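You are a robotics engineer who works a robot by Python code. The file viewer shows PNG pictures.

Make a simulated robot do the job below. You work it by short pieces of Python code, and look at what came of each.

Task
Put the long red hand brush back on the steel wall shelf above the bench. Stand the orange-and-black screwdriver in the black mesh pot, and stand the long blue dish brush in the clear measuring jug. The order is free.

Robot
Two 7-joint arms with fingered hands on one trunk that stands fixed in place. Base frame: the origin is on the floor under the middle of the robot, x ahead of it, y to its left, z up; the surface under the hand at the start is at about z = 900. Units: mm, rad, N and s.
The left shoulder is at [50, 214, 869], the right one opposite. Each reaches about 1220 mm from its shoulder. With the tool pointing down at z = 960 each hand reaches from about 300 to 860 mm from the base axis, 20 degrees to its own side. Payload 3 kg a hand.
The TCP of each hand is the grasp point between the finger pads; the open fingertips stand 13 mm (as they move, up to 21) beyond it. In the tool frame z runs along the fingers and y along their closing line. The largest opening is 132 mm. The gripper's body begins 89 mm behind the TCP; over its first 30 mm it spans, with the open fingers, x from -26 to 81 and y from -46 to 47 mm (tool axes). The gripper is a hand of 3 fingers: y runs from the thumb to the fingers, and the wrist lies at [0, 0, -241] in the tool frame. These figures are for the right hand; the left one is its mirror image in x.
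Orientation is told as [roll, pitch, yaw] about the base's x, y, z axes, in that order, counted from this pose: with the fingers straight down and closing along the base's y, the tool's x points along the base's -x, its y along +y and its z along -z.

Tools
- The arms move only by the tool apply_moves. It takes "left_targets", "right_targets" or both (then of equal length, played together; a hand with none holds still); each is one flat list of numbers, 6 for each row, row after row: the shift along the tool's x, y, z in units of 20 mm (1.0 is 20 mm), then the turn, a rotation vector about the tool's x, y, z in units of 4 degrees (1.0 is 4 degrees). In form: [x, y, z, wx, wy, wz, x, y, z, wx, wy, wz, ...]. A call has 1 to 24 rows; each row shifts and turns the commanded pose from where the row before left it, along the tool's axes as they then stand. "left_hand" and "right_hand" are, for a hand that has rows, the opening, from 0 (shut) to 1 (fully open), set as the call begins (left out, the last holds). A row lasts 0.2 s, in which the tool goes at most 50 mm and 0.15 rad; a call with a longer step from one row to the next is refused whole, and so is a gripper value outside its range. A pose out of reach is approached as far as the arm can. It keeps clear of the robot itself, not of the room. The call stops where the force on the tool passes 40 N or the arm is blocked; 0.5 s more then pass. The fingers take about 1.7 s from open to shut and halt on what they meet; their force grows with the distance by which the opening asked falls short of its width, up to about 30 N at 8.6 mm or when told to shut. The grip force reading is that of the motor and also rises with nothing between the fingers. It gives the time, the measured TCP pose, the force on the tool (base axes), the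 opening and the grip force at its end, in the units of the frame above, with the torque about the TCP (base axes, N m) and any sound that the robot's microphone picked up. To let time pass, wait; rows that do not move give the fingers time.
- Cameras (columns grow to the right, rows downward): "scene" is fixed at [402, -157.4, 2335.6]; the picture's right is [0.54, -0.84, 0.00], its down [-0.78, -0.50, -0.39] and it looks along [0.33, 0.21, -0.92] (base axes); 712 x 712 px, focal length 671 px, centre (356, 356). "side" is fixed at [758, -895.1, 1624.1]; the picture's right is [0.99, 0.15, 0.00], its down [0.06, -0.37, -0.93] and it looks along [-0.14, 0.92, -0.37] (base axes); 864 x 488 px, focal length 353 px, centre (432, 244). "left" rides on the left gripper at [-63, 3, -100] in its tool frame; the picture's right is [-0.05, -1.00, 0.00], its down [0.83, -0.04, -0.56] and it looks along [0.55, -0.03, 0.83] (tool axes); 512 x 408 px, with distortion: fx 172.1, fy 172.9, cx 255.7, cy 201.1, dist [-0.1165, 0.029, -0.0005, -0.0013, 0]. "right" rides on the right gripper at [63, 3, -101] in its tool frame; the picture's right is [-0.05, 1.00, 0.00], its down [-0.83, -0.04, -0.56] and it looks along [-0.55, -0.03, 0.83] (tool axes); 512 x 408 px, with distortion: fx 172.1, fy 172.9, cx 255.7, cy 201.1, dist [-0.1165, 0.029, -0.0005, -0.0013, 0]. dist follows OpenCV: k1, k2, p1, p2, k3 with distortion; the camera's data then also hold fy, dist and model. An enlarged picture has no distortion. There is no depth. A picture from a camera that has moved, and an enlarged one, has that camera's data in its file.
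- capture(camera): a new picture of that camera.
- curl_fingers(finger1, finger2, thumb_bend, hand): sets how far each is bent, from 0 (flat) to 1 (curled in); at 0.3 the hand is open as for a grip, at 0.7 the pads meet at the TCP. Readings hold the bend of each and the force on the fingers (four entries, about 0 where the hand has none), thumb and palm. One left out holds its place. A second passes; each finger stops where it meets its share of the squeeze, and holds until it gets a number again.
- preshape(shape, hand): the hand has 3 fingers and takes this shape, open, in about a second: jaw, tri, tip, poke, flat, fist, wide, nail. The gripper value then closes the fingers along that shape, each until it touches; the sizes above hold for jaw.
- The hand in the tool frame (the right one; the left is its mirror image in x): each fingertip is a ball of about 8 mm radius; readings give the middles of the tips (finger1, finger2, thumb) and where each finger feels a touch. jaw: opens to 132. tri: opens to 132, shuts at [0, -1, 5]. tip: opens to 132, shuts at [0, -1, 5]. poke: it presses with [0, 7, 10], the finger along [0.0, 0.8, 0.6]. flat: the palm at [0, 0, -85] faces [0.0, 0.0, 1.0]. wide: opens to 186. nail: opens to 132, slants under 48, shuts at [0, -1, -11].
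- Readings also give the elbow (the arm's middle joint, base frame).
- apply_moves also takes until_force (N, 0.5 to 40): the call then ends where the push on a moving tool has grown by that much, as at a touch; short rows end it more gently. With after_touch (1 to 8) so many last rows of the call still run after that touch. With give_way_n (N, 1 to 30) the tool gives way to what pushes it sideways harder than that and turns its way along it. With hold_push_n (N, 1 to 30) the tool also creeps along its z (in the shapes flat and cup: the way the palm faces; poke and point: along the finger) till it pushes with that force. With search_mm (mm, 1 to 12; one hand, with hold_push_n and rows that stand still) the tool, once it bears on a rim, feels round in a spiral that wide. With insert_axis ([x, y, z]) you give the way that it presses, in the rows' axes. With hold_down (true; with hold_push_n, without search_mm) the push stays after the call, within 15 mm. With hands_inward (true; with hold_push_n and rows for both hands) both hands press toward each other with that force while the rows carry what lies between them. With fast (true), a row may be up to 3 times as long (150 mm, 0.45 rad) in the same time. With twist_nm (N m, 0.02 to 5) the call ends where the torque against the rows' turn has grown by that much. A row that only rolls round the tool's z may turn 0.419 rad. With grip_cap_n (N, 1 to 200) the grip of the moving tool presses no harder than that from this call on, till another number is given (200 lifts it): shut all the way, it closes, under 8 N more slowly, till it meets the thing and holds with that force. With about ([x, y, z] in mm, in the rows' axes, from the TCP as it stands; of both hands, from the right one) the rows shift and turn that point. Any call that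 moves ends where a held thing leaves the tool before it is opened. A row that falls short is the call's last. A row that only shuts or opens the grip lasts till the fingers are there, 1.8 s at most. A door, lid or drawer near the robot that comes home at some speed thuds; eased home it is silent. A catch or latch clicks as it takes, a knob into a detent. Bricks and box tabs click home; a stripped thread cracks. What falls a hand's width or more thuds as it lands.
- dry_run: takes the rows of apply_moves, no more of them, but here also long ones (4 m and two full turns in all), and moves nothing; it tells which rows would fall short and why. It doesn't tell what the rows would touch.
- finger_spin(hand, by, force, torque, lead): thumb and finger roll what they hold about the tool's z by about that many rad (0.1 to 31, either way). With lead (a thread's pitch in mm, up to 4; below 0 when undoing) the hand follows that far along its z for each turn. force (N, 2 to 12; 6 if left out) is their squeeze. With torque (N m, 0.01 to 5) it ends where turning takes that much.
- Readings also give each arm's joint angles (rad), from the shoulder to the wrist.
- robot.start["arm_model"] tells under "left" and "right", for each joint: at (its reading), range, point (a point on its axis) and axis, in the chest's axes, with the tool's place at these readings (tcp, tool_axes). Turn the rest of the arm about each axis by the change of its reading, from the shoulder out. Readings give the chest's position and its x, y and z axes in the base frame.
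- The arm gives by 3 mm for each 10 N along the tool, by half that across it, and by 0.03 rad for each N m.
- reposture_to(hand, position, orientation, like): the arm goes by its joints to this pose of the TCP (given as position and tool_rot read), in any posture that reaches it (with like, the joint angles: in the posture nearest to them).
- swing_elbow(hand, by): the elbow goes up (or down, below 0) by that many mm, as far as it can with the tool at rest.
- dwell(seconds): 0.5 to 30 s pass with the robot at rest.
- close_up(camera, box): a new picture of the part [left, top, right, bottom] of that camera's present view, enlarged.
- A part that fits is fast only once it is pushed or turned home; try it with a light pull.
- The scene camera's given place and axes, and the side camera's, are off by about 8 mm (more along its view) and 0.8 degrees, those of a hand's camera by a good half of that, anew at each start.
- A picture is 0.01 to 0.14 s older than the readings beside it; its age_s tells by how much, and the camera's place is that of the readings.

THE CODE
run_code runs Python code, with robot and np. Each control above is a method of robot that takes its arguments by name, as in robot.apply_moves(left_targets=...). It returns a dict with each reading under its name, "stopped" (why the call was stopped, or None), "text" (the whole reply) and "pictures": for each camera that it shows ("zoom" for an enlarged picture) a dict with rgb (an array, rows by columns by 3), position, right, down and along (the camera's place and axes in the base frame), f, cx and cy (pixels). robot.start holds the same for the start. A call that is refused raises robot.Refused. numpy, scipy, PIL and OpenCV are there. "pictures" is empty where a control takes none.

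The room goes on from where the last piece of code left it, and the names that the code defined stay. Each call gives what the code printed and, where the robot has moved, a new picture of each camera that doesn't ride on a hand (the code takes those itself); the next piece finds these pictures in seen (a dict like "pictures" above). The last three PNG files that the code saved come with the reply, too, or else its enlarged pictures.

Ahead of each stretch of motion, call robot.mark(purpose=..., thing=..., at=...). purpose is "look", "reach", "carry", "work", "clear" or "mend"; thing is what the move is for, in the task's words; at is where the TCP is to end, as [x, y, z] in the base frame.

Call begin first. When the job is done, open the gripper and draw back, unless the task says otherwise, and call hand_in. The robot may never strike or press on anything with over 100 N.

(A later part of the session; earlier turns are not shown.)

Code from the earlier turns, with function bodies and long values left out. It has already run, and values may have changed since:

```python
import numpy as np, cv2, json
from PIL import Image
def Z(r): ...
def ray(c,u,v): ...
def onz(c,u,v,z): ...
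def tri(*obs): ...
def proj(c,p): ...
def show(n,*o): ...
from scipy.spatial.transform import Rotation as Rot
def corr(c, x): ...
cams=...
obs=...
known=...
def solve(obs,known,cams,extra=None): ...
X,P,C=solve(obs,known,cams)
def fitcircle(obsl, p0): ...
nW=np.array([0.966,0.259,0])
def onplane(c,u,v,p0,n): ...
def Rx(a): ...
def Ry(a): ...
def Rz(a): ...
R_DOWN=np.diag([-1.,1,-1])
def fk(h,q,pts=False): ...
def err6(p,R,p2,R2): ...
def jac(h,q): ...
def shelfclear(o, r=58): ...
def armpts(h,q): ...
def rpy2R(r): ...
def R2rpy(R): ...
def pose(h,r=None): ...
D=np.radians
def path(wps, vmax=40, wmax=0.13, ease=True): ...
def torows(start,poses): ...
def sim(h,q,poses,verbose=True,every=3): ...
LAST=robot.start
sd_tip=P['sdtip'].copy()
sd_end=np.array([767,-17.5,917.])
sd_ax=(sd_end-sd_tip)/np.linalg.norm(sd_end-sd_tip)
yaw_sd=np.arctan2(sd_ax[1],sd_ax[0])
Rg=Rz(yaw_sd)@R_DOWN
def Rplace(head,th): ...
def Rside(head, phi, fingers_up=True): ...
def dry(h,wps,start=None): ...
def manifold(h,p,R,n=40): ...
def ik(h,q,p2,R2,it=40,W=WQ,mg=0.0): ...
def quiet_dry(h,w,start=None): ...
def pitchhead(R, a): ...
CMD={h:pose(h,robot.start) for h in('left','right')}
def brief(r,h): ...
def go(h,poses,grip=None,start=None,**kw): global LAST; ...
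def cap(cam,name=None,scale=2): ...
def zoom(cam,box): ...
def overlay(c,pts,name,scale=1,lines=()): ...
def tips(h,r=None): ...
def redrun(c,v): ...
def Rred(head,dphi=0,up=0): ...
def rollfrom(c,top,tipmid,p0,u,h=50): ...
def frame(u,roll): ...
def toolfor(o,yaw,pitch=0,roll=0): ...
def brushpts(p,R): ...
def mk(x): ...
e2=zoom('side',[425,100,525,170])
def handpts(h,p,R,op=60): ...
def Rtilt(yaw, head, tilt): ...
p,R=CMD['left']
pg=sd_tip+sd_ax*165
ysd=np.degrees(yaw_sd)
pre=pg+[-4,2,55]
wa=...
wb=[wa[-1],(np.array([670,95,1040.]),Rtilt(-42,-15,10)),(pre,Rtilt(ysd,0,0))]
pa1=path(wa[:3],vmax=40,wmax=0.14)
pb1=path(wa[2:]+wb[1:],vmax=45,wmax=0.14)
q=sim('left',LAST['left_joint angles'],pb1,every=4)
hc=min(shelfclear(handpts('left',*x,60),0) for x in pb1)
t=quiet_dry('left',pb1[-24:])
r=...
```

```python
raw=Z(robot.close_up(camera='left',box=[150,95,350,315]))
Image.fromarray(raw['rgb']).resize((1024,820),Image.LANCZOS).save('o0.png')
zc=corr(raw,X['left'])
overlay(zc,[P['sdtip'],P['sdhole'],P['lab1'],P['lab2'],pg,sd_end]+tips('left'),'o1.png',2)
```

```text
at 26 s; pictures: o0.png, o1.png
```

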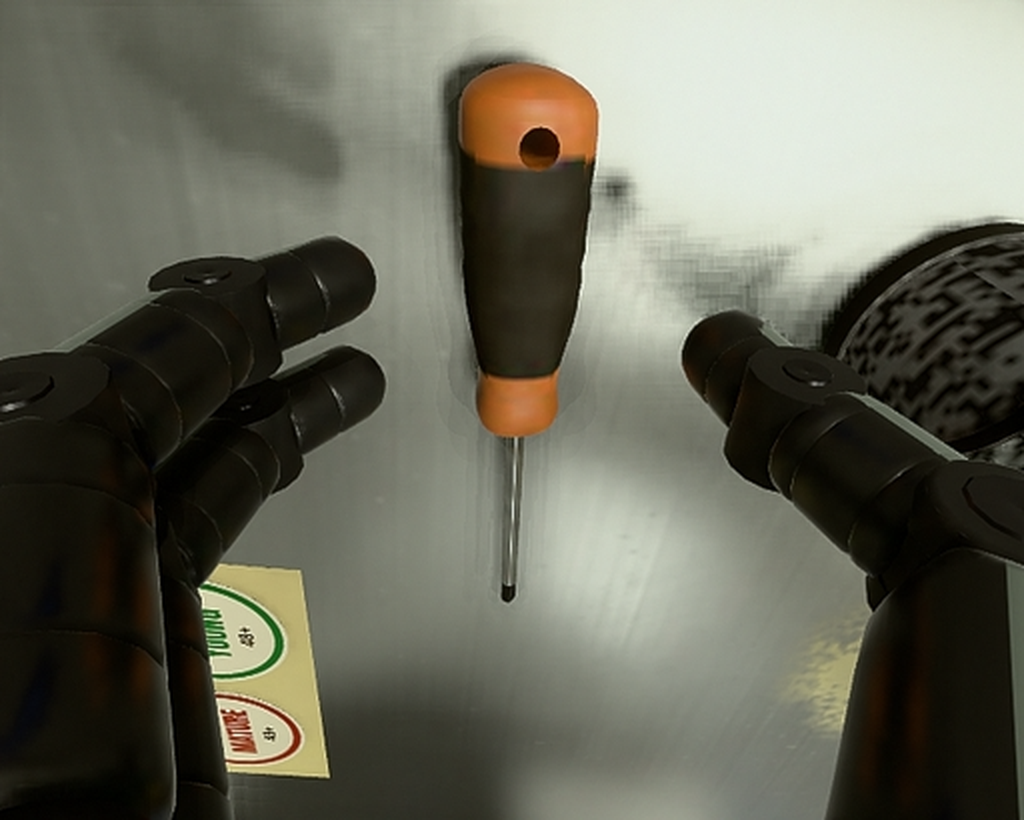

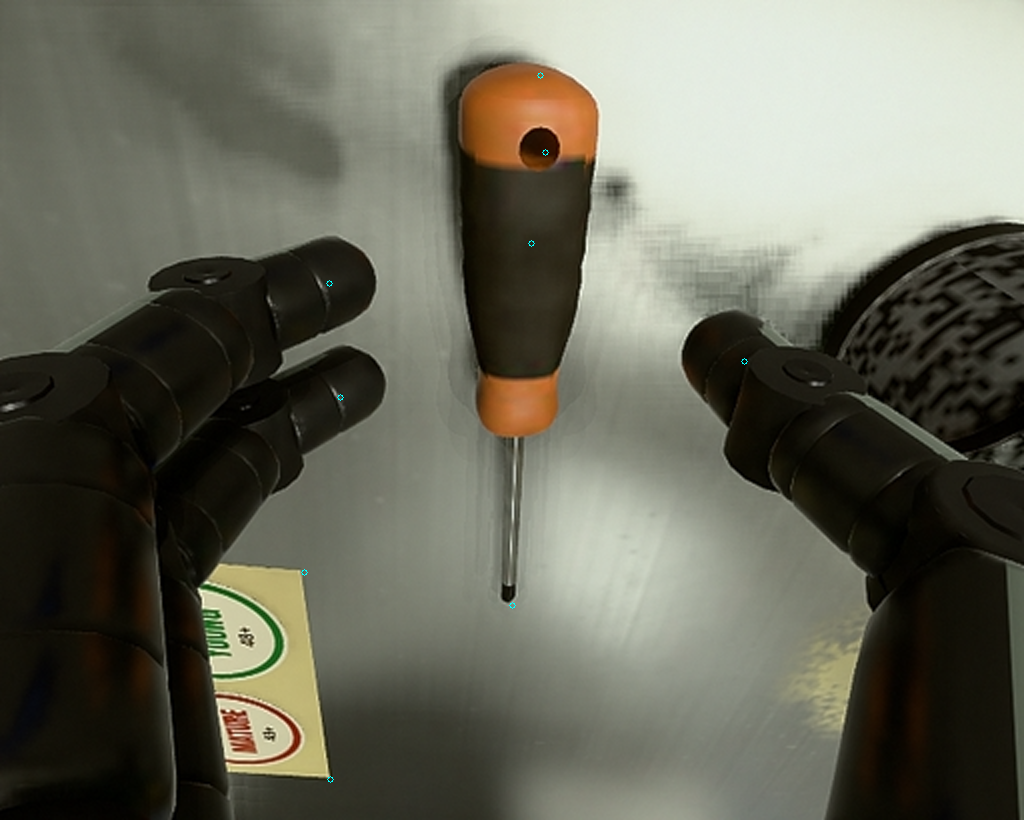

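```python
Rg=pitchhead(Rtilt(ysd,0,0),3)
sd_g=np.array([754.6,19.4,914.8])
pgt=sd_g-Rg[:,2]*3.5-np.array([1.0,0.5,1.0])
r=go('left',path([CMD['left'],(pgt,Rg)],vmax=20))
if not r['stopped'] and abs(r['left_force'][2])<5:
    r=go('left',[CMD['left']],grip=0.0)
    Lc=cap('left','L1.png')
```

```text
t 27.0 stopped None
  position [754.2, 18.9, 918.3]
  tool_rot [-0.001, -0.049, -1.231]
  force [0.2, -0.5, 0.9]
  torque [0.03, 0.01, 0.02]
  gripper_width 59.4
  gripper_force 0.0
  finger forces [0.0, 0.1, 0.1, 0.0, 0.0, 0.0]
  fingertips [[-12.3, 37.8, 5.6], [11.9, 38.8, 4.9], [-1.0, -39.7, 4.2]]
  joint angles [0.038, 0.337, -0.195, 0.129, 0.243, 0.517, 0.639]
  elbow [515.7, 106.8, 1261.3]
  ["left joints allow a turn about the tool's z of: [3.84, -2.443]"]
  off: pos [ 0.7 -0.2  1. ] rot deg [ 0.2  0.1 -0.1]
t 29.1 stopped None
  position [754.1, 19.2, 917.8]
  tool_rot [0.001, -0.049, -1.231]
  force [-0.4, -0.5, -0.4]
  torque [-0.01, 0.03, 0.01]
  gripper_width 28.0
  gripper_force 30.2
  finger forces [15.8, 13.7, 0.1, 0.0, 29.8, 0.1]
  fingertips [[-12.0, 22.6, 5.4], [11.7, 23.1, 5.0], [-0.2, -18.9, 2.9]]
  joint angles [0.038, 0.337, -0.195, 0.131, 0.243, 0.515, 0.637]
  elbow [515.7, 106.8, 1261.3]
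  ["left joints allow a turn about the tool's z of: [3.84, -2.443]"]
  off: pos [0.6 0.1 0.5] rot deg [ 0.2  0.  -0.1]
at 29 s; pictures: scene, side, L1.png
```

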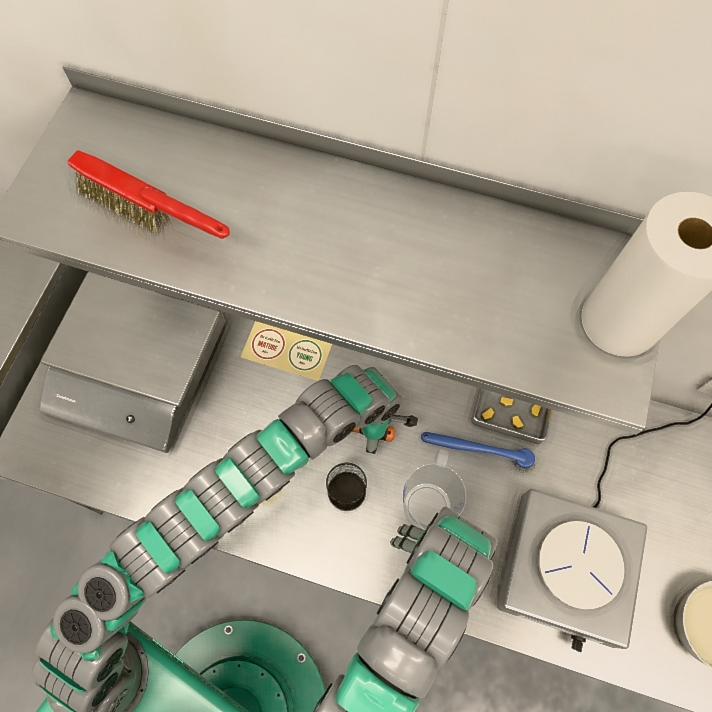

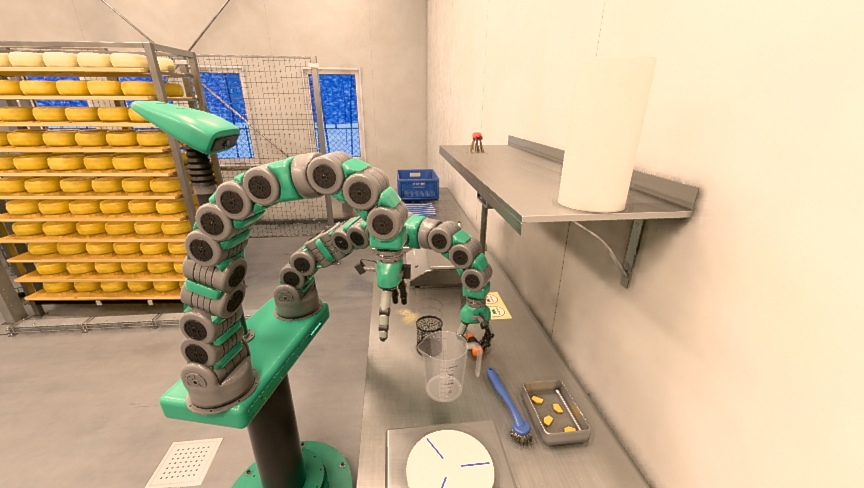

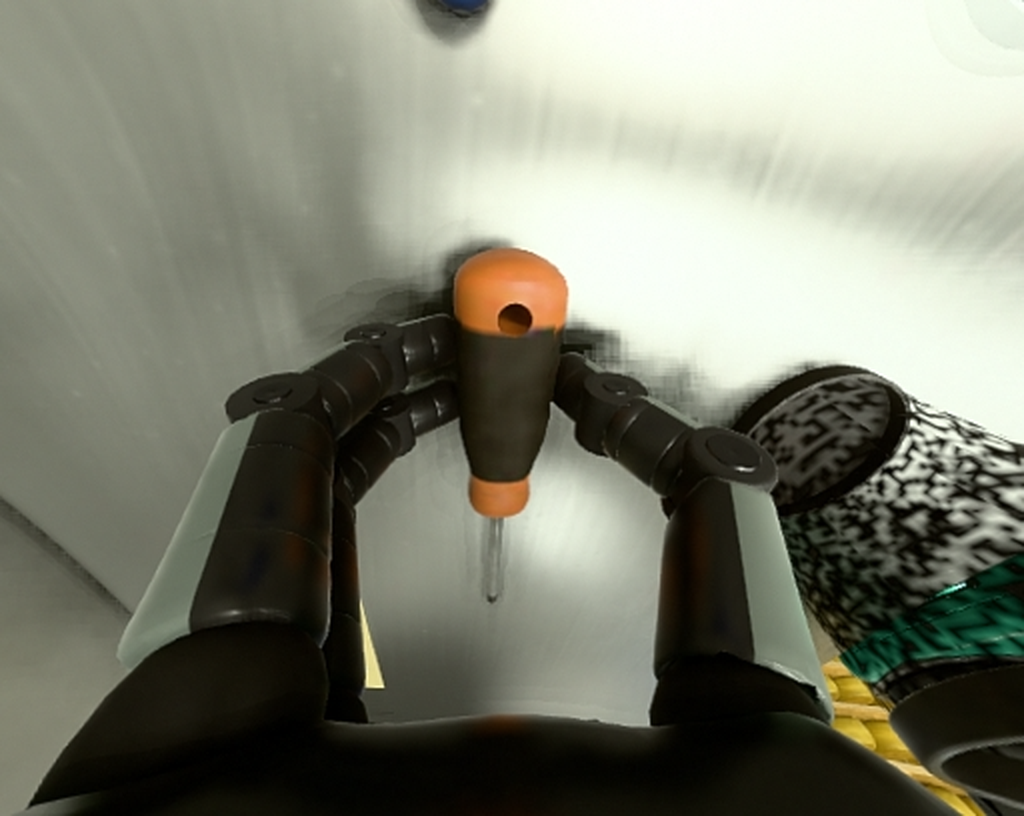

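```python
pT,RT=pose('left'); tip_t=np.array([165.,1.5,4]); print(RT.T@(sd_tip-pT))
def sdpose(tip,head,th):
    R=Rplace(head,th); return (np.array(tip,float)-R@tip_t,R)
potc=np.array([611.6,5.1,0]); HD=-20; hd=np.array([np.cos(D(HD)),np.sin(D(HD)),0])
fin=sdpose(potc-hd*31+[0,0,904],HD,30)
w=[CMD['left'],sdpose([695,172,932],-70,80),sdpose([640,105,1000],-50,54),sdpose([618,28,1024],-27,32),sdpose(potc+hd*8+[0,0,1016],HD,25)]
pl=path(w,vmax=40,wmax=0.125)
q=sim('left',LAST['left_joint angles'],pl,every=2)
for p,R in pl:
    t=p+R@tip_t; print(t,round(np.hypot(*(t-potc)[:2])),end=' | ')
t=quiet_dry('left',pl+[fin]); print(t)
mc=1e9; q=LAST['left_joint angles']
for x in pl: q,_,_=ik('left',q,*x); mc=min(mc,shelfclear(armpts('left',q)))
if t.startswith('every') and mc>35:
    robot.mark(purpose='carry',thing='orange-and-black screwdriver',at=[float(v) for v in fin[0]])
    r=go('left',pl)
    Lc=cap('left','L1.png')
    e2=zoom('side',[395,255,515,365]); Image.fromarray(e2['rgb']).save('e2.png')
```

```text
[165.2  -0.6   6.7]
0 [752.1  19.3 933.9] [0.06, 0.32, -0.19, 0.14, 0.29, 0.51, 0.61] err 0.0 0.0 shelf 97 elbow [ 508.   114.  1274.5]
2 [ 743.8   17.9 1001.1] [0.1, 0.26, -0.18, 0.19, 0.49, 0.47, 0.52] err 0.0 0.0 shelf 61 elbow [ 471.2  141.9 1327.7]
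4 [ 734.    11.1 1056.8] [0.11, 0.2, -0.17, 0.25, 0.67, 0.42, 0.52] err 0.0 0.0 shelf 48 elbow [ 425.2  153.4 1370. ]
6 [ 723.3    3.6 1099.9] [0.08, 0.15, -0.15, 0.32, 0.82, 0.35, 0.52] err 0.0 0.0 shelf 68 elbow [ 375.2  152.8 1399.9]
8 [ 711.    -2.  1136.9] [0.02, 0.09, -0.14, 0.39, 0.98, 0.27, 0.48] err 0.0 0.0 shelf 99 elbow [ 321.   144.8 1420.6]
10 [ 697.9   -8.1 1162.4] [-0.11, 0.05, -0.11, 0.45, 1.18, 0.16, 0.39] err 0.0 0.0 shelf 141 elbow [ 271.9  134.5 1429.6]
12 [ 684.3  -18.2 1167.1] [-0.46, 0.02, 0.21, 0.51, 1.12, -0.08, 0.1] err 0.0 0.0 shelf 177 elbow [ 271.3  208.1 1412.6]
13 [ 680.7  -21.7 1167.2] [-0.51, 0.01, 0.27, 0.52, 0.96, -0.13, 0.2] err 0.0 0.0 shelf 185 elbow [ 274.2  216.  1402.3]
rows 14 min shelf clear 48
[698.3 174.2 914.5] 190 | [694.9 171.9 932.4] 186 | [686.1 164.3 951.3] 176 | [674.  152.2 966.8] 160 | [661.6 137.8 979.7] 142 | [650.  121.8 990.7] 123 | [640.2 105.3 999.9] 104 | [ 632.3   89.1 1008.5] 86 | [ 626.1   73.1 1017. ] 70 | [ 621.6   57.2 1023.4] 53 | [ 618.9   41.2 1026.1] 37 | [ 617.9   24.8 1023. ] 21 | [ 618.4   10.1 1018.4] 8 | [ 619.1    2.4 1016. ] 8 | every row is in reach
t 32.4 stopped None
  position [681.0, -23.1, 1167.3]
  tool_rot [0.002, -1.128, -0.356]
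  force [0.4, -0.1, -1.2]
  torque [-0.01, -0.01, -0.02]
  gripper_width 27.0
  gripper_force 30.3
  finger forces [14.2, 13.7, 0.0, 0.0, 28.0, 0.1]
  fingertips [[-12.0, 22.6, 5.4], [11.7, 23.1, 5.0], [0.8, -19.9, 3.0]]
  joint angles [-0.419, 0.021, 0.099, 0.522, 0.717, -0.068, 0.707]
  elbow [253.0, 168.7, 1421.3]
  ["left joints allow a turn about the tool's z of: [6.283, -3.316]"]
  off: pos [ 0.3 -1.4  0.1] rot deg [ 0.2  0.3 -0.3]
at 32 s; pictures: scene, side, L1.png, e2.png
```

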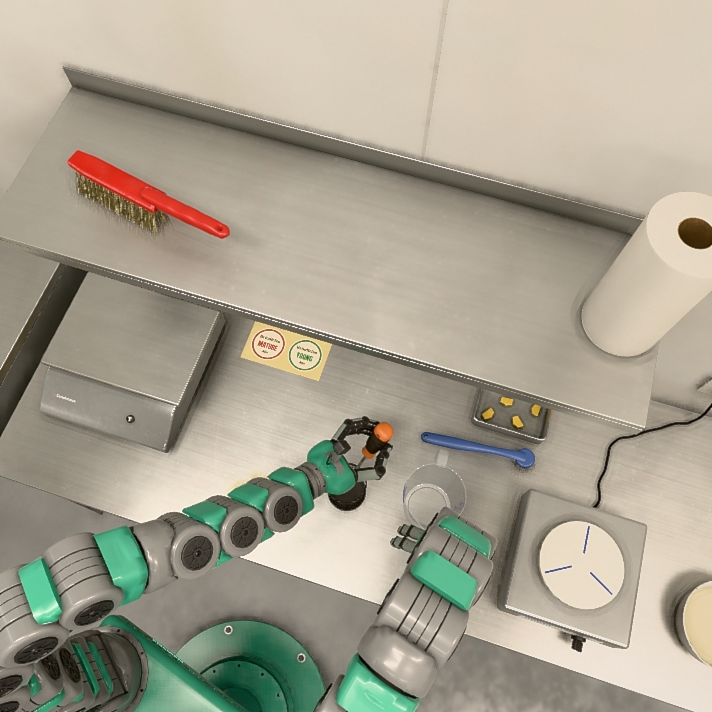

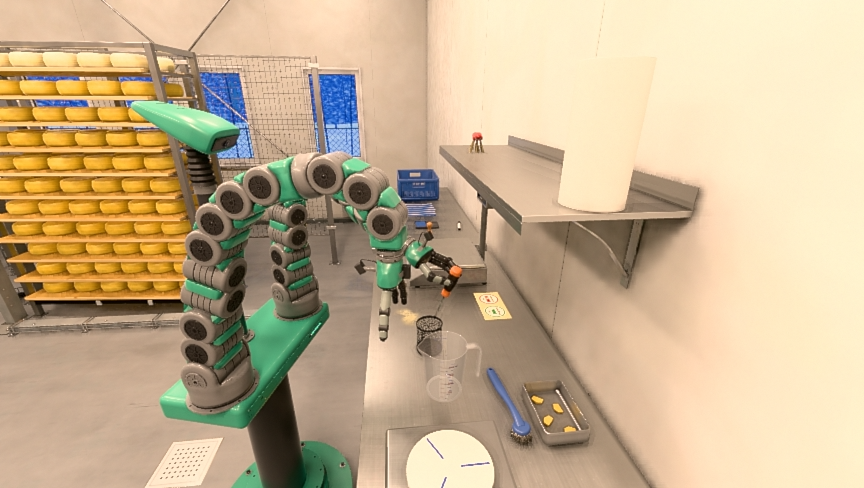

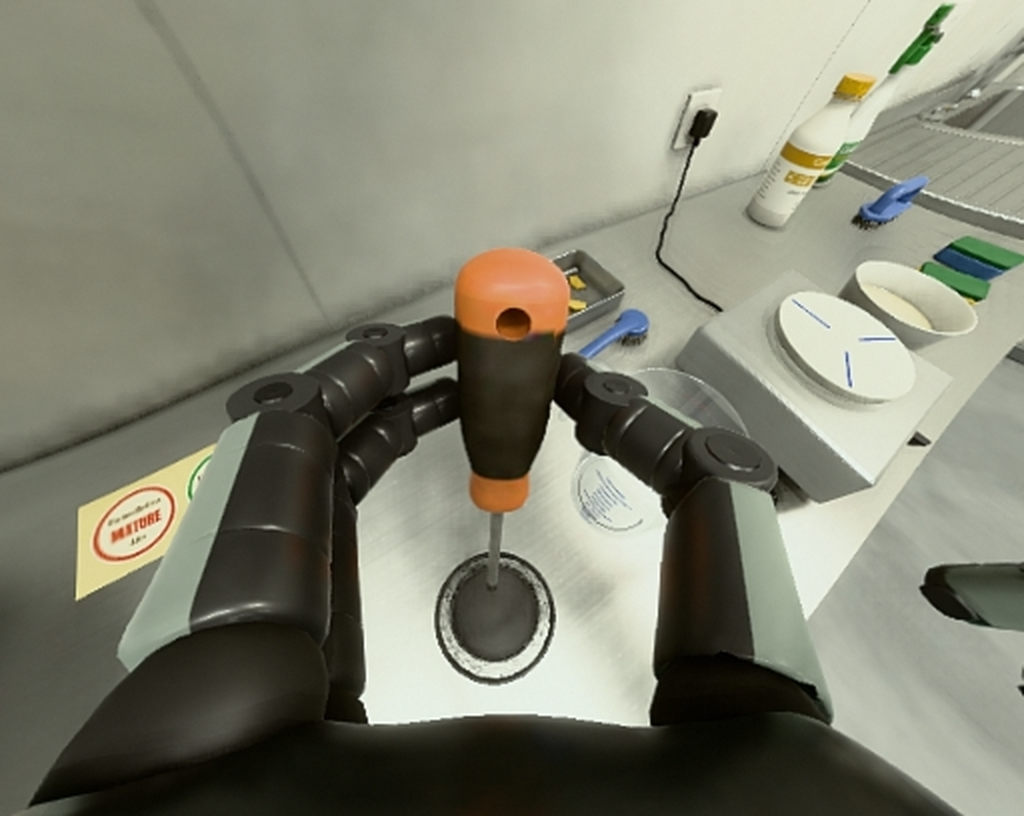

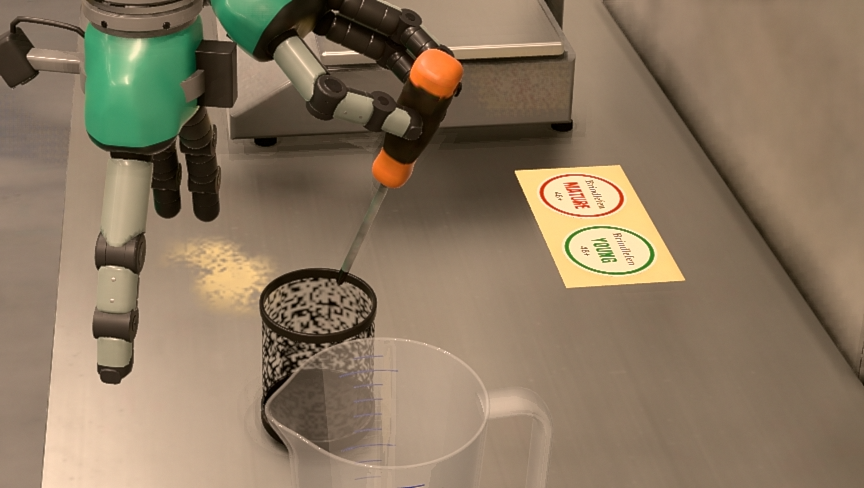

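```python
zc=zoom('left',[195,225,305,355])
pT,RT=pose('left')
ring=lambda c,r,z:[np.array([c[0]+r*np.cos(a),c[1]+r*np.sin(a),z]) for a in np.linspace(0,2*np.pi,60)]
overlay(zc,[pT+RT@tip_t],'o1.png',2,lines=[ring(potc,41.9,992.6),ring(potc,38,902)])
tw=show('tip',(Lc,246,294.5),(e2,340,283)); print('tip in tool',RT.T@(tw-pT))
nw=show('neck',(Lc,248.5,250),(e2,386,184)); print('neck in tool',RT.T@(nw-pT))
ew=show('end',(Lc,256,130),(e2,441,58)); print('end in tool',RT.T@(ew-pT))
```

```text
tip [ 630.5    1.2 1014.5] [2.4 2.4]
tip in tool [162.    5.1  15.1]
neck [ 662.6  -12.1 1103.1] [2.6 2.6]
neck in tool [67.   3.9  8.4]
end [ 695.2  -25.  1203.1] [1.4 1.4]
end in tool [-38.4   3.2  -2.7]
at 32 s; pictures: o1.png
```

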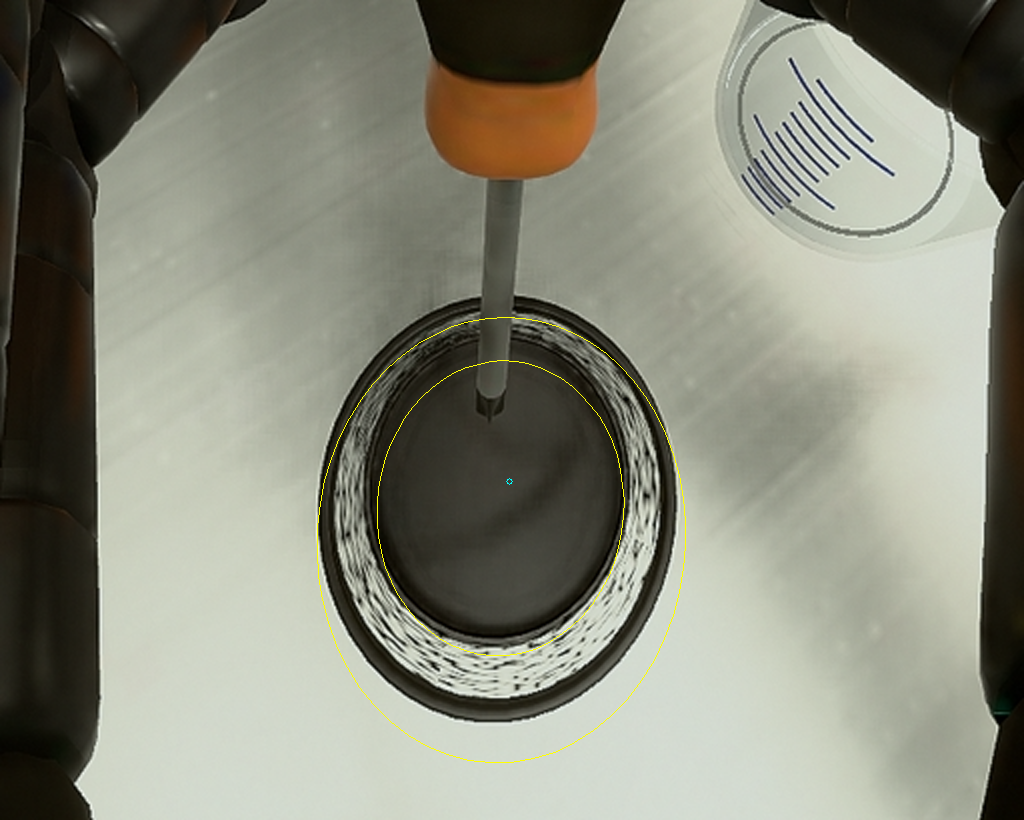

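```python
Lraw=robot.capture(camera='left')['pictures']['left']
cams['Lsd']=('left',raw); cams['Lpot']=('left',Lraw)
obs['sdtip'].append(('Lsd',254,301,1.5)); obs['sdhole'].append(('Lsd',269.5,74,2)); obs['lab1'].append(('Lsd',164.5,389,1.5)); obs['lab2'].append(('Lsd',150.5,285,1.5))
obs['lab1'].append(('Lpot',38,300,1)); obs['lab3'].append(('Lpot',39.5,254,1)); obs['mature'].append(('Lpot',67,262,1))
obs['t1o'].append(('Lpot',396,149.5,1)); obs['t1i'].append(('Lpot',415,163.5,1)); obs['t2i'].append(('Lpot',423.5,176,1)); obs['t2o'].append(('Lpot',425,193.5,1)); obs['t3i'].append(('Lpot',429.5,170,1)); obs['t3o'].append(('Lpot',448,169.5,1))
X2,P2,C2=solve(obs,known,cams)
zraw=Z(robot.close_up(camera='left',box=[195,225,305,355])); zc2=corr(zraw,X2['left'])
e2r=Z(robot.close_up(camera='side',box=[395,255,515,365])); e22=corr(e2r,X2['side'])
overlay(zc2,[],'o1.png',2,lines=[ring(potc,41.9,992.6),ring(potc,38,902)])
overlay(e22,tips('left'),'o2.png',1,lines=[ring(potc,41.9,992.6),ring(potc,41,900)])
tw=show('tip',(zc2,244.5,210),(e22,340,283)); print('tip in tool',RT.T@(tw-pT))
print('pot rim',fitcircle([(C2['z2'],[(310,397),(197,510),(422,510),(310,625),(230,430),(390,430)]),(zc2,[(159,258),(338,254),(253,147.5),(247,361)]),(e22,[(260,301),(378,301),(319,268)])],[615,5,990,40]))
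```

```text
scene [-0.71, -0.04, -0.54] [-5.7  4.1  8. ]
side [-0.05, -0.02, -0.22] [-1.5  2.4 -2.6]
left [-0.1, -0.01, -0.1] [0.  2.  6.3]
right [0.11, 0.02, -0.33] [-4.5 -3.2 -3.8]
redhole [342.7 216.3 972.8] [('z1', [-0.2, 1.4]), ('lz1', [0.3, -1.7]), ('s1', [-0.3, -2.2]), ('a3', [1.7, -0.2])]
redA [564.6  69.1 953.5] [('z1', [0.5, -0.3]), ('lz1', [-0.2, 0.3])]
redB [552.1  52.5 955.8] [('z1', [0.0, -0.0]), ('lz1', [-0.0, 0.0])]
sdtip [699.  173.2 906.2] [('z2', [-0.5, -0.3]), ('lz2', [0.2, -0.1]), ('s1', [-0.0, -0.6]), ('a2', [-0.7, -0.6]), ('a1', [0.3, -1.3]), ('a3', [-1.0, -0.2]), ('Lsd', [0.5, 0.1])]
sdblack [703.8 158.4 908.2] [('z2', [0.3, 1.0]), ('lz2', [-0.7, 0.1]), ('a2', [0.0, 1.8])]
sdhole [761.   -5.8 930.1] [('z2', [-0.2, 0.2]), ('rz1', [-0.3, 0.2]), ('Lsd', [-0.1, 0.1])]
bluehole [803.5 -75.2 913.8] [('z3', [-1.0, 0.7]), ('rz1', [-0.4, 0.5]), ('s2', [0.5, 0.0])]
bluehead [ 873.  -276.3  932.4] [('z3', [-0.2, 1.8]), ('rz1', [1.3, 1.1]), ('s2', [0.5, 0.3])]
lab1 [736.7 376.9 900.6] [('a1', [1.5, -0.5]), ('a2', [0.4, -0.4]), ('a3', [-0.3, -0.1]), ('Lsd', [-0.5, -0.5]), ('Lpot', [-0.1, 0.7])]
lab2 [786.2 194.4 900.6] [('a1', [0.1, 0.3]), ('a3', [0.2, -0.4]), ('Lsd', [-0.2, -0.1])]
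lab3 [833.  403.1 900.7] [('a2', [0.0, -0.3]), ('a3', [0.4, 0.4]), ('Lpot', [-0.2, 0.2])]
mature [797.1 342.9 900.7] [('a1', [-1.2, -0.3]), ('a2', [-0.6, 0.9]), ('a3', [-0.6, -0.1]), ('Lpot', [1.1, -0.1])]
young [820.8 255.8 900.6] [('a1', [-0.1, -0.0]), ('a3', [-0.0, 0.2])]
t1o [ 795.5 -434.3 1008.5] [('a4', [0.9, -0.1]), ('a6', [-0.1, -0.5]), ('Lpot', [0.3, 0.4])]
t1i [ 744.1 -448.2 1008.7] [('a4', [-0.3, 0.0]), ('a6', [0.2, 0.2]), ('Lpot', [0.1, 0.6])]
t2o [ 672.6 -401.5 1008.5] [('a4', [0.2, -0.5]), ('a6', [-0.3, -0.1]), ('Lpot', [0.2, 0.1])]
t2i [ 710.4 -439.3 1008.6] [('a4', [-0.3, 0.0]), ('a6', [-0.0, 0.2]), ('Lpot', [-0.1, -0.1])]
t3i [ 719.3 -472.8 1008.6] [('a4', [-0.3, -0.3]), ('a6', [-0.1, 0.2]), ('Lpot', [0.1, -0.1])]
t3o [ 706.1 -524.6 1008.6] [('a4', [0.0, -0.3]), ('a5', [-0.3, -0.3]), ('Lpot', [-0.2, 0.1])]
ch1 [ 924.1 -164.2  911. ] [('z3', [1.0, 1.0]), ('s2', [0.7, -0.7]), ('rz1', [2.6, -4.9])]
ch2 [ 972.5 -183.8  908.6] [('z3', [-0.6, -0.1]), ('s2', [-0.0, 0.1]), ('rz1', [-0.3, 0.3])]
ch4 [ 988.4 -248.2  909.9] [('z3', [-0.0, -0.0]), ('rz1', [-0.0, 0.0])]
shFR [ 818.3 -345.6 1455.5] [('SC', [-0.2, 0.4]), ('s3', [0.3, -0.1])]
shBLt [ 845.   695.2 1498.1] [('SC', [-0.1, 0.2]), ('s3', [0.4, -0.2])]
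Lth [ 558.4  138.5 1154.1] [('z1', [-2.9, -1.6]), ('a3', [-1.7, 3.9])]
Lf [ 570.5  288.8 1153. ] [('a3', [-1.7, 4.9])]
Rth [ 558.9 -287.8 1153.6] [('a3', [-0.1, -1.7])]
Rf1 [ 547.5 -139.2 1152.7] [('z3', [-1.2, 1.2]), ('a3', [-0.1, 2.1])]
Rf2 [ 570.7 -139.7 1153.2] [('z3', [-0.3, 1.4]), ('a3', [-0.1, 1.8])]
bolt1 [176.1 171.   55.6] [('SC', [-0.0, 0.1]), ('R0', [0.1, 0.2])]
bolt2 [235.3 -66.5  55.6] [('SC', [0.1, 0.0]), ('R0', [0.2, -0.0])]
tip [ 627.6    2.3 1015. ] [0.7 0.7]
tip in tool [162.8   5.2  12.1]
pot rim (array([612.9,   4. , 997.4,  40.9]), np.float64(1.544711562481929))
at 32 s; pictures: o1.png, o2.png
```

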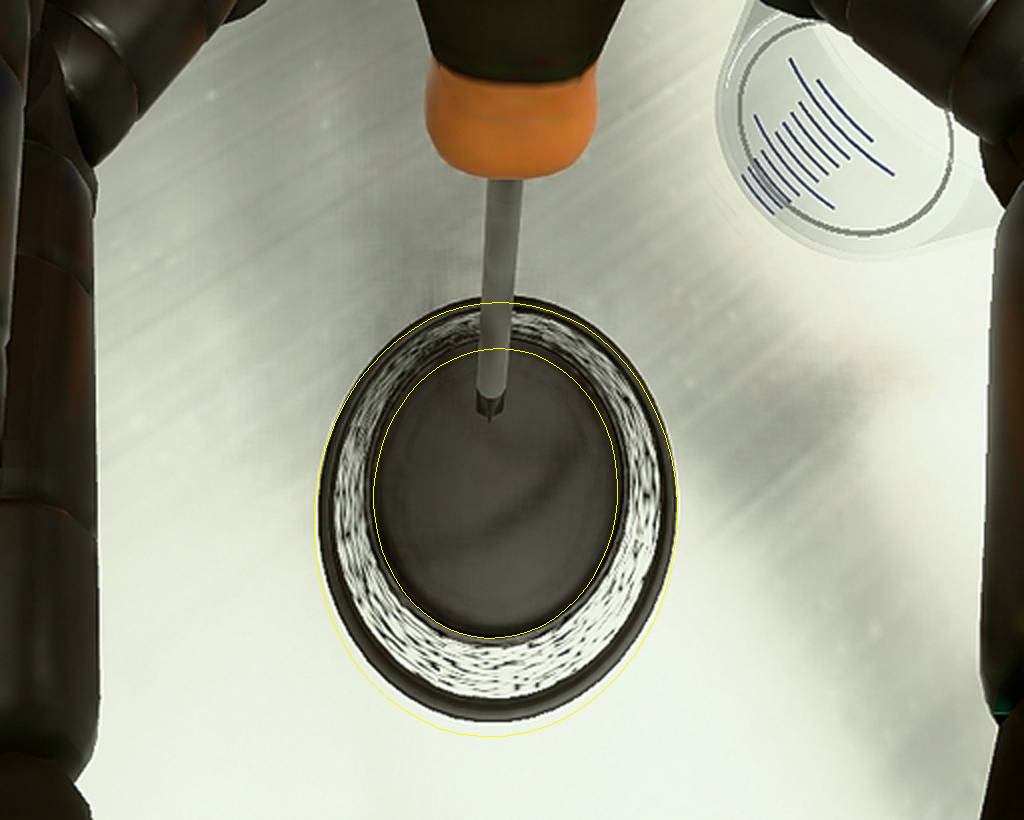

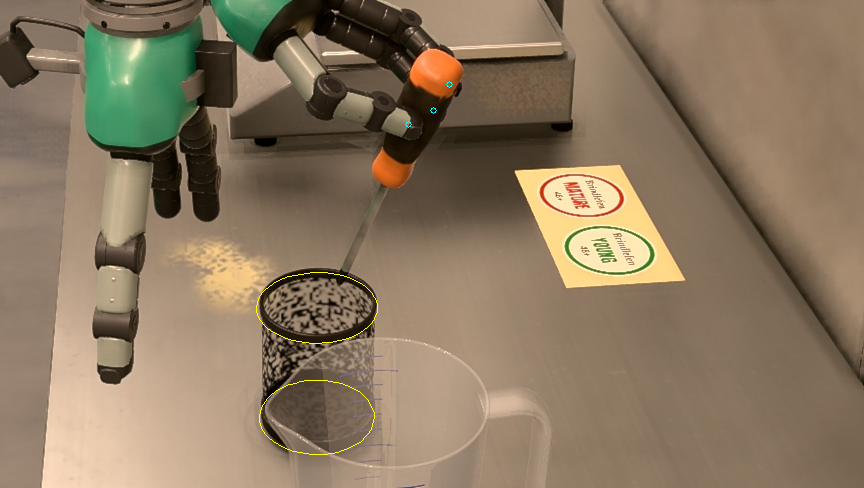

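```python
X,P,C=X2,P2,C2
tip_t=np.array([163.5,4.5,12.5]); potc=np.array([612.8,4.2,0]); OFF=3.9
fin=sdpose(potc-hd*29+[0,0,903],HD,27.5+OFF)
pre=sdpose(potc-hd*25+[0,0,915],HD,27+OFF)
pl=path([CMD['left'],sdpose(potc-hd*3+[0,0,968],HD,24.5+OFF),pre],vmax=22)
ax_t=np.array([163.5,2.5,11]); ax_t/=np.linalg.norm(ax_t)
def sdclear(p,R):
    m=1e9
    for s in np.arange(0,150,2):
        c=p+R@(tip_t-ax_t*s); rad=3 if s<100 else (13 if s<130 else 16)
        rr=np.hypot(*(c-potc)[:2]); d=np.hypot(37-rr,max(0,c[2]-996)) if c[2]>996 else 37-rr
        m=min(m,d-rad)
    return round(m,1)
print([sdclear(*x) for x in pl+[fin]], quiet_dry('left',pl+[fin]))
robot.mark(purpose='carry',thing='orange-and-black screwdriver',at=[float(v) for v in fin[0]])
r=go('left',pl)
if not r['stopped']:
    pl=path([CMD['left'],fin,(fin[0]-[0,0,5],fin[1])],vmax=3,ease=False)
    r=go('left',pl,until_force=2.0)
    pT,RT=pose('left'); print('tip',pT+RT@tip_t)
    zc=zoom('left',[175,200,325,380]); Image.fromarray(zc['rgb']).resize((1024,820),Image.LANCZOS).save('o1.png')
    e2=zoom('side',[395,275,495,365]); Image.fromarray(e2['rgb']).save('e2.png')
```

```text
[np.float64(23.8), np.float64(23.6), np.float64(22.3), np.float64(20.2), np.float64(18.2), np.float64(8.1), np.float64(5.3), np.float64(2.5)] every row is in reach
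t 34.3 stopped None
  position [654.6, -16.5, 1063.1]
  tool_rot [0.001, -1.031, -0.349]
  force [-0.6, 0.4, -0.4]
  torque [-0.01, -0.02, 0.02]
  gripper_width 26.9
  gripper_force 29.8
  finger forces [14.2, 13.9, 0.1, 0.0, 27.9, 0.0]
  fingertips [[-12.0, 22.6, 5.4], [11.7, 23.1, 5.0], [0.8, -19.9, 3.0]]
  joint angles [-0.433, 0.038, 0.209, 0.572, 0.602, -0.141, 0.665]
  elbow [290.2, 194.4, 1373.6]
  ["left joints allow a turn about the tool's z of: [6.283, -3.142]"]
  off: pos [-2.   0.   1.4] rot deg [0.  0.  0.1]
t 36.3 stopped stopped in row 7 (left hand): the force on the tool changed by as much as was asked; the commanded pose now lies on the row's line, as far along as the tool got
  position [653.1, -17.5, 1049.2]
  tool_rot [-0.002, -1.017, -0.352]
  force [-0.2, 0.9, 0.4]
  torque [0.01, 0.05, -0.01]
  gripper_width 27.0
  gripper_force 30.1
  finger forces [14.5, 13.9, 0.0, 0.1, 28.5, 0.1]
  fingertips [[-11.9, 22.2, 4.6], [11.7, 23.1, 5.0], [0.0, -19.7, 3.8]]
  joint angles [-0.426, 0.044, 0.227, 0.578, 0.576, -0.148, 0.658]
  elbow [300.5, 196.7, 1369.6]
  ["left joints allow a turn about the tool's z of: [6.283, -3.142]", "stopped in row 7 (left hand): the force on the tool changed by as much as was asked; the commanded pose now lies on the row's line, as far along as the tool got"]
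  off: pos [-0.9 -1.9  5.1] rot deg [ 0.1  0.3 -0.3]
tip [583.9  12.7 903.6]
at 36 s; pictures: scene, side, o1.png, e2.png
```

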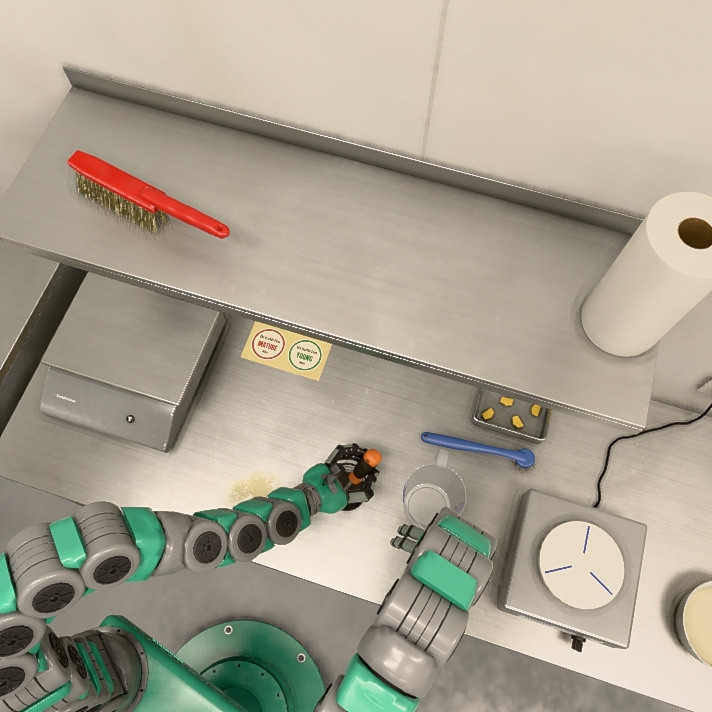

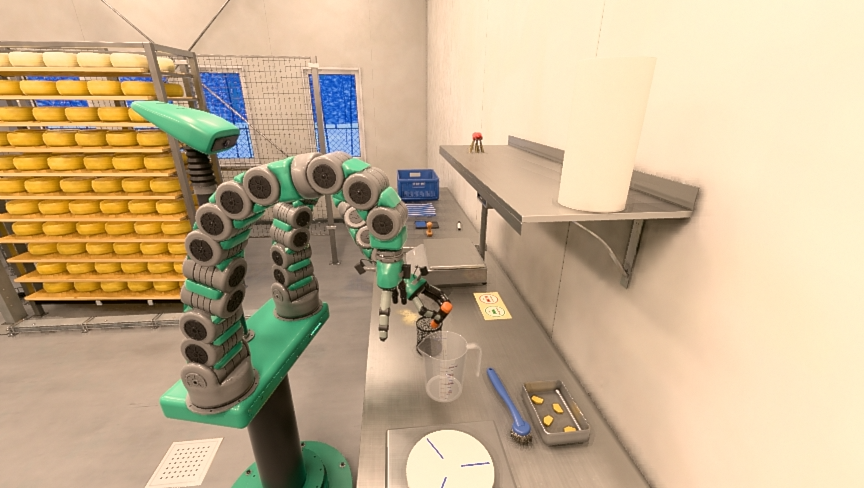

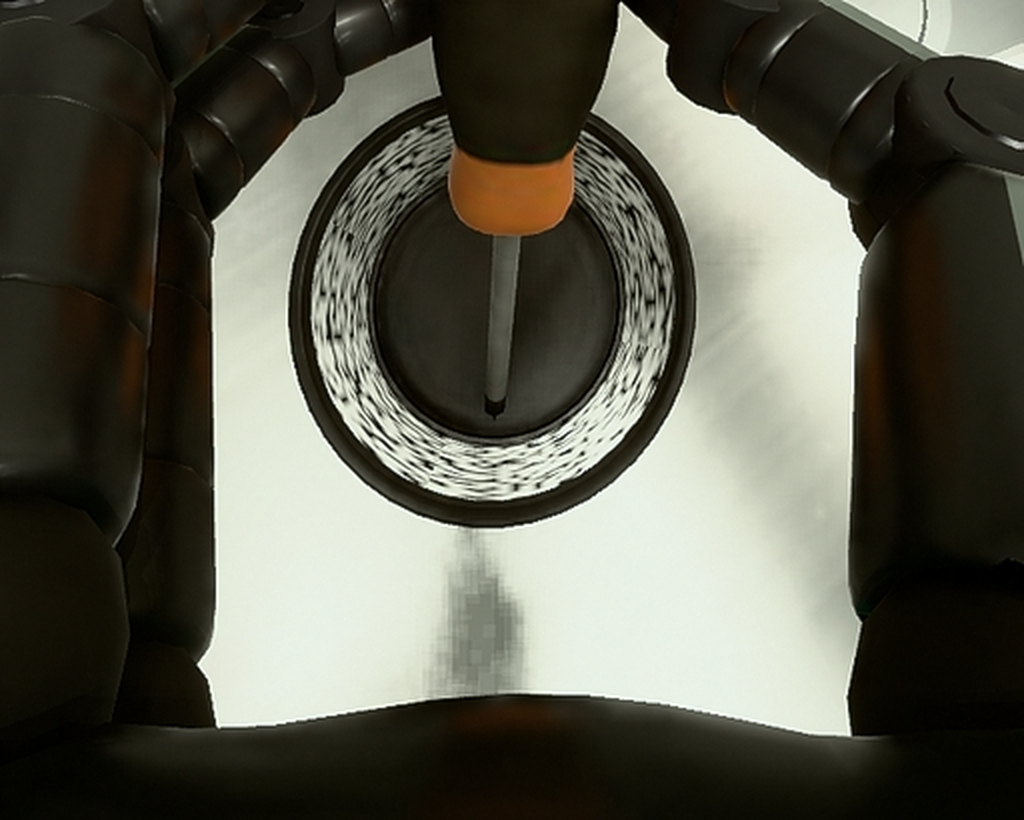

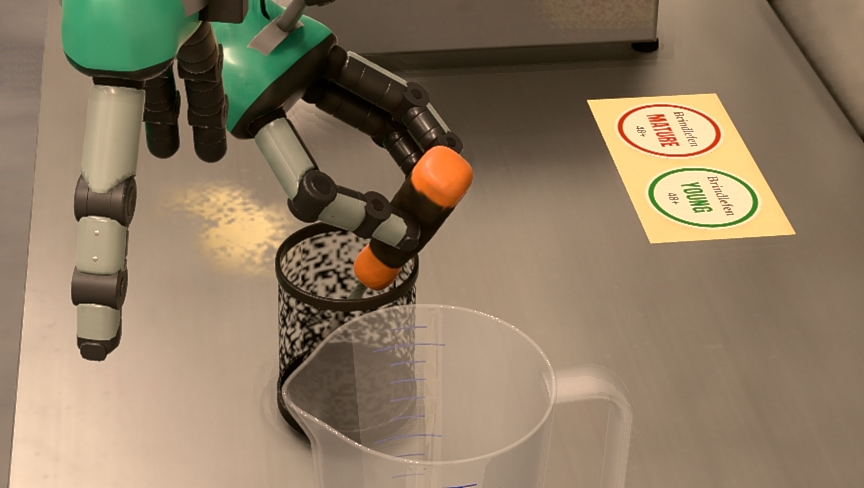

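```python
CMD['left']=(np.array([fin[0][0],fin[0][1],1048.8]),fin[1])
robot.mark(purpose='clear',thing='orange-and-black screwdriver',at=[500.,170.,1150.])
r=go('left',[CMD['left']],grip=0.42)
zc=zoom('left',[150,110,350,370]); Image.fromarray(zc['rgb']).resize((1024,820),Image.LANCZOS).save('o1.png')
e2=zoom('side',[395,275,495,365]); Image.fromarray(e2['rgb']).save('e2.png')
```

```text
t 37.6 stopped None
  position [653.1, -17.5, 1049.2]
  tool_rot [-0.002, -1.018, -0.352]
  force [0.0, 0.7, -0.6]
  torque [0.03, -0.03, -0.02]
  gripper_width 54.4
  gripper_force 0.0
  finger forces [0.1, 0.0, 0.1, 0.1, 0.0, 0.1]
  fingertips [[-12.4, 35.3, 5.5], [11.1, 35.7, 5.1], [-0.4, -36.0, 3.6]]
  joint angles [-0.426, 0.044, 0.229, 0.578, 0.572, -0.15, 0.656]
  elbow [297.4, 196.5, 1370.2]
  ["left joints allow a turn about the tool's z of: [6.283, -3.142]"]
  off: pos [-0.9 -1.9  0.4] rot deg [ 0.   0.3 -0.3]
at 38 s; pictures: scene, side, o1.png, e2.png
```

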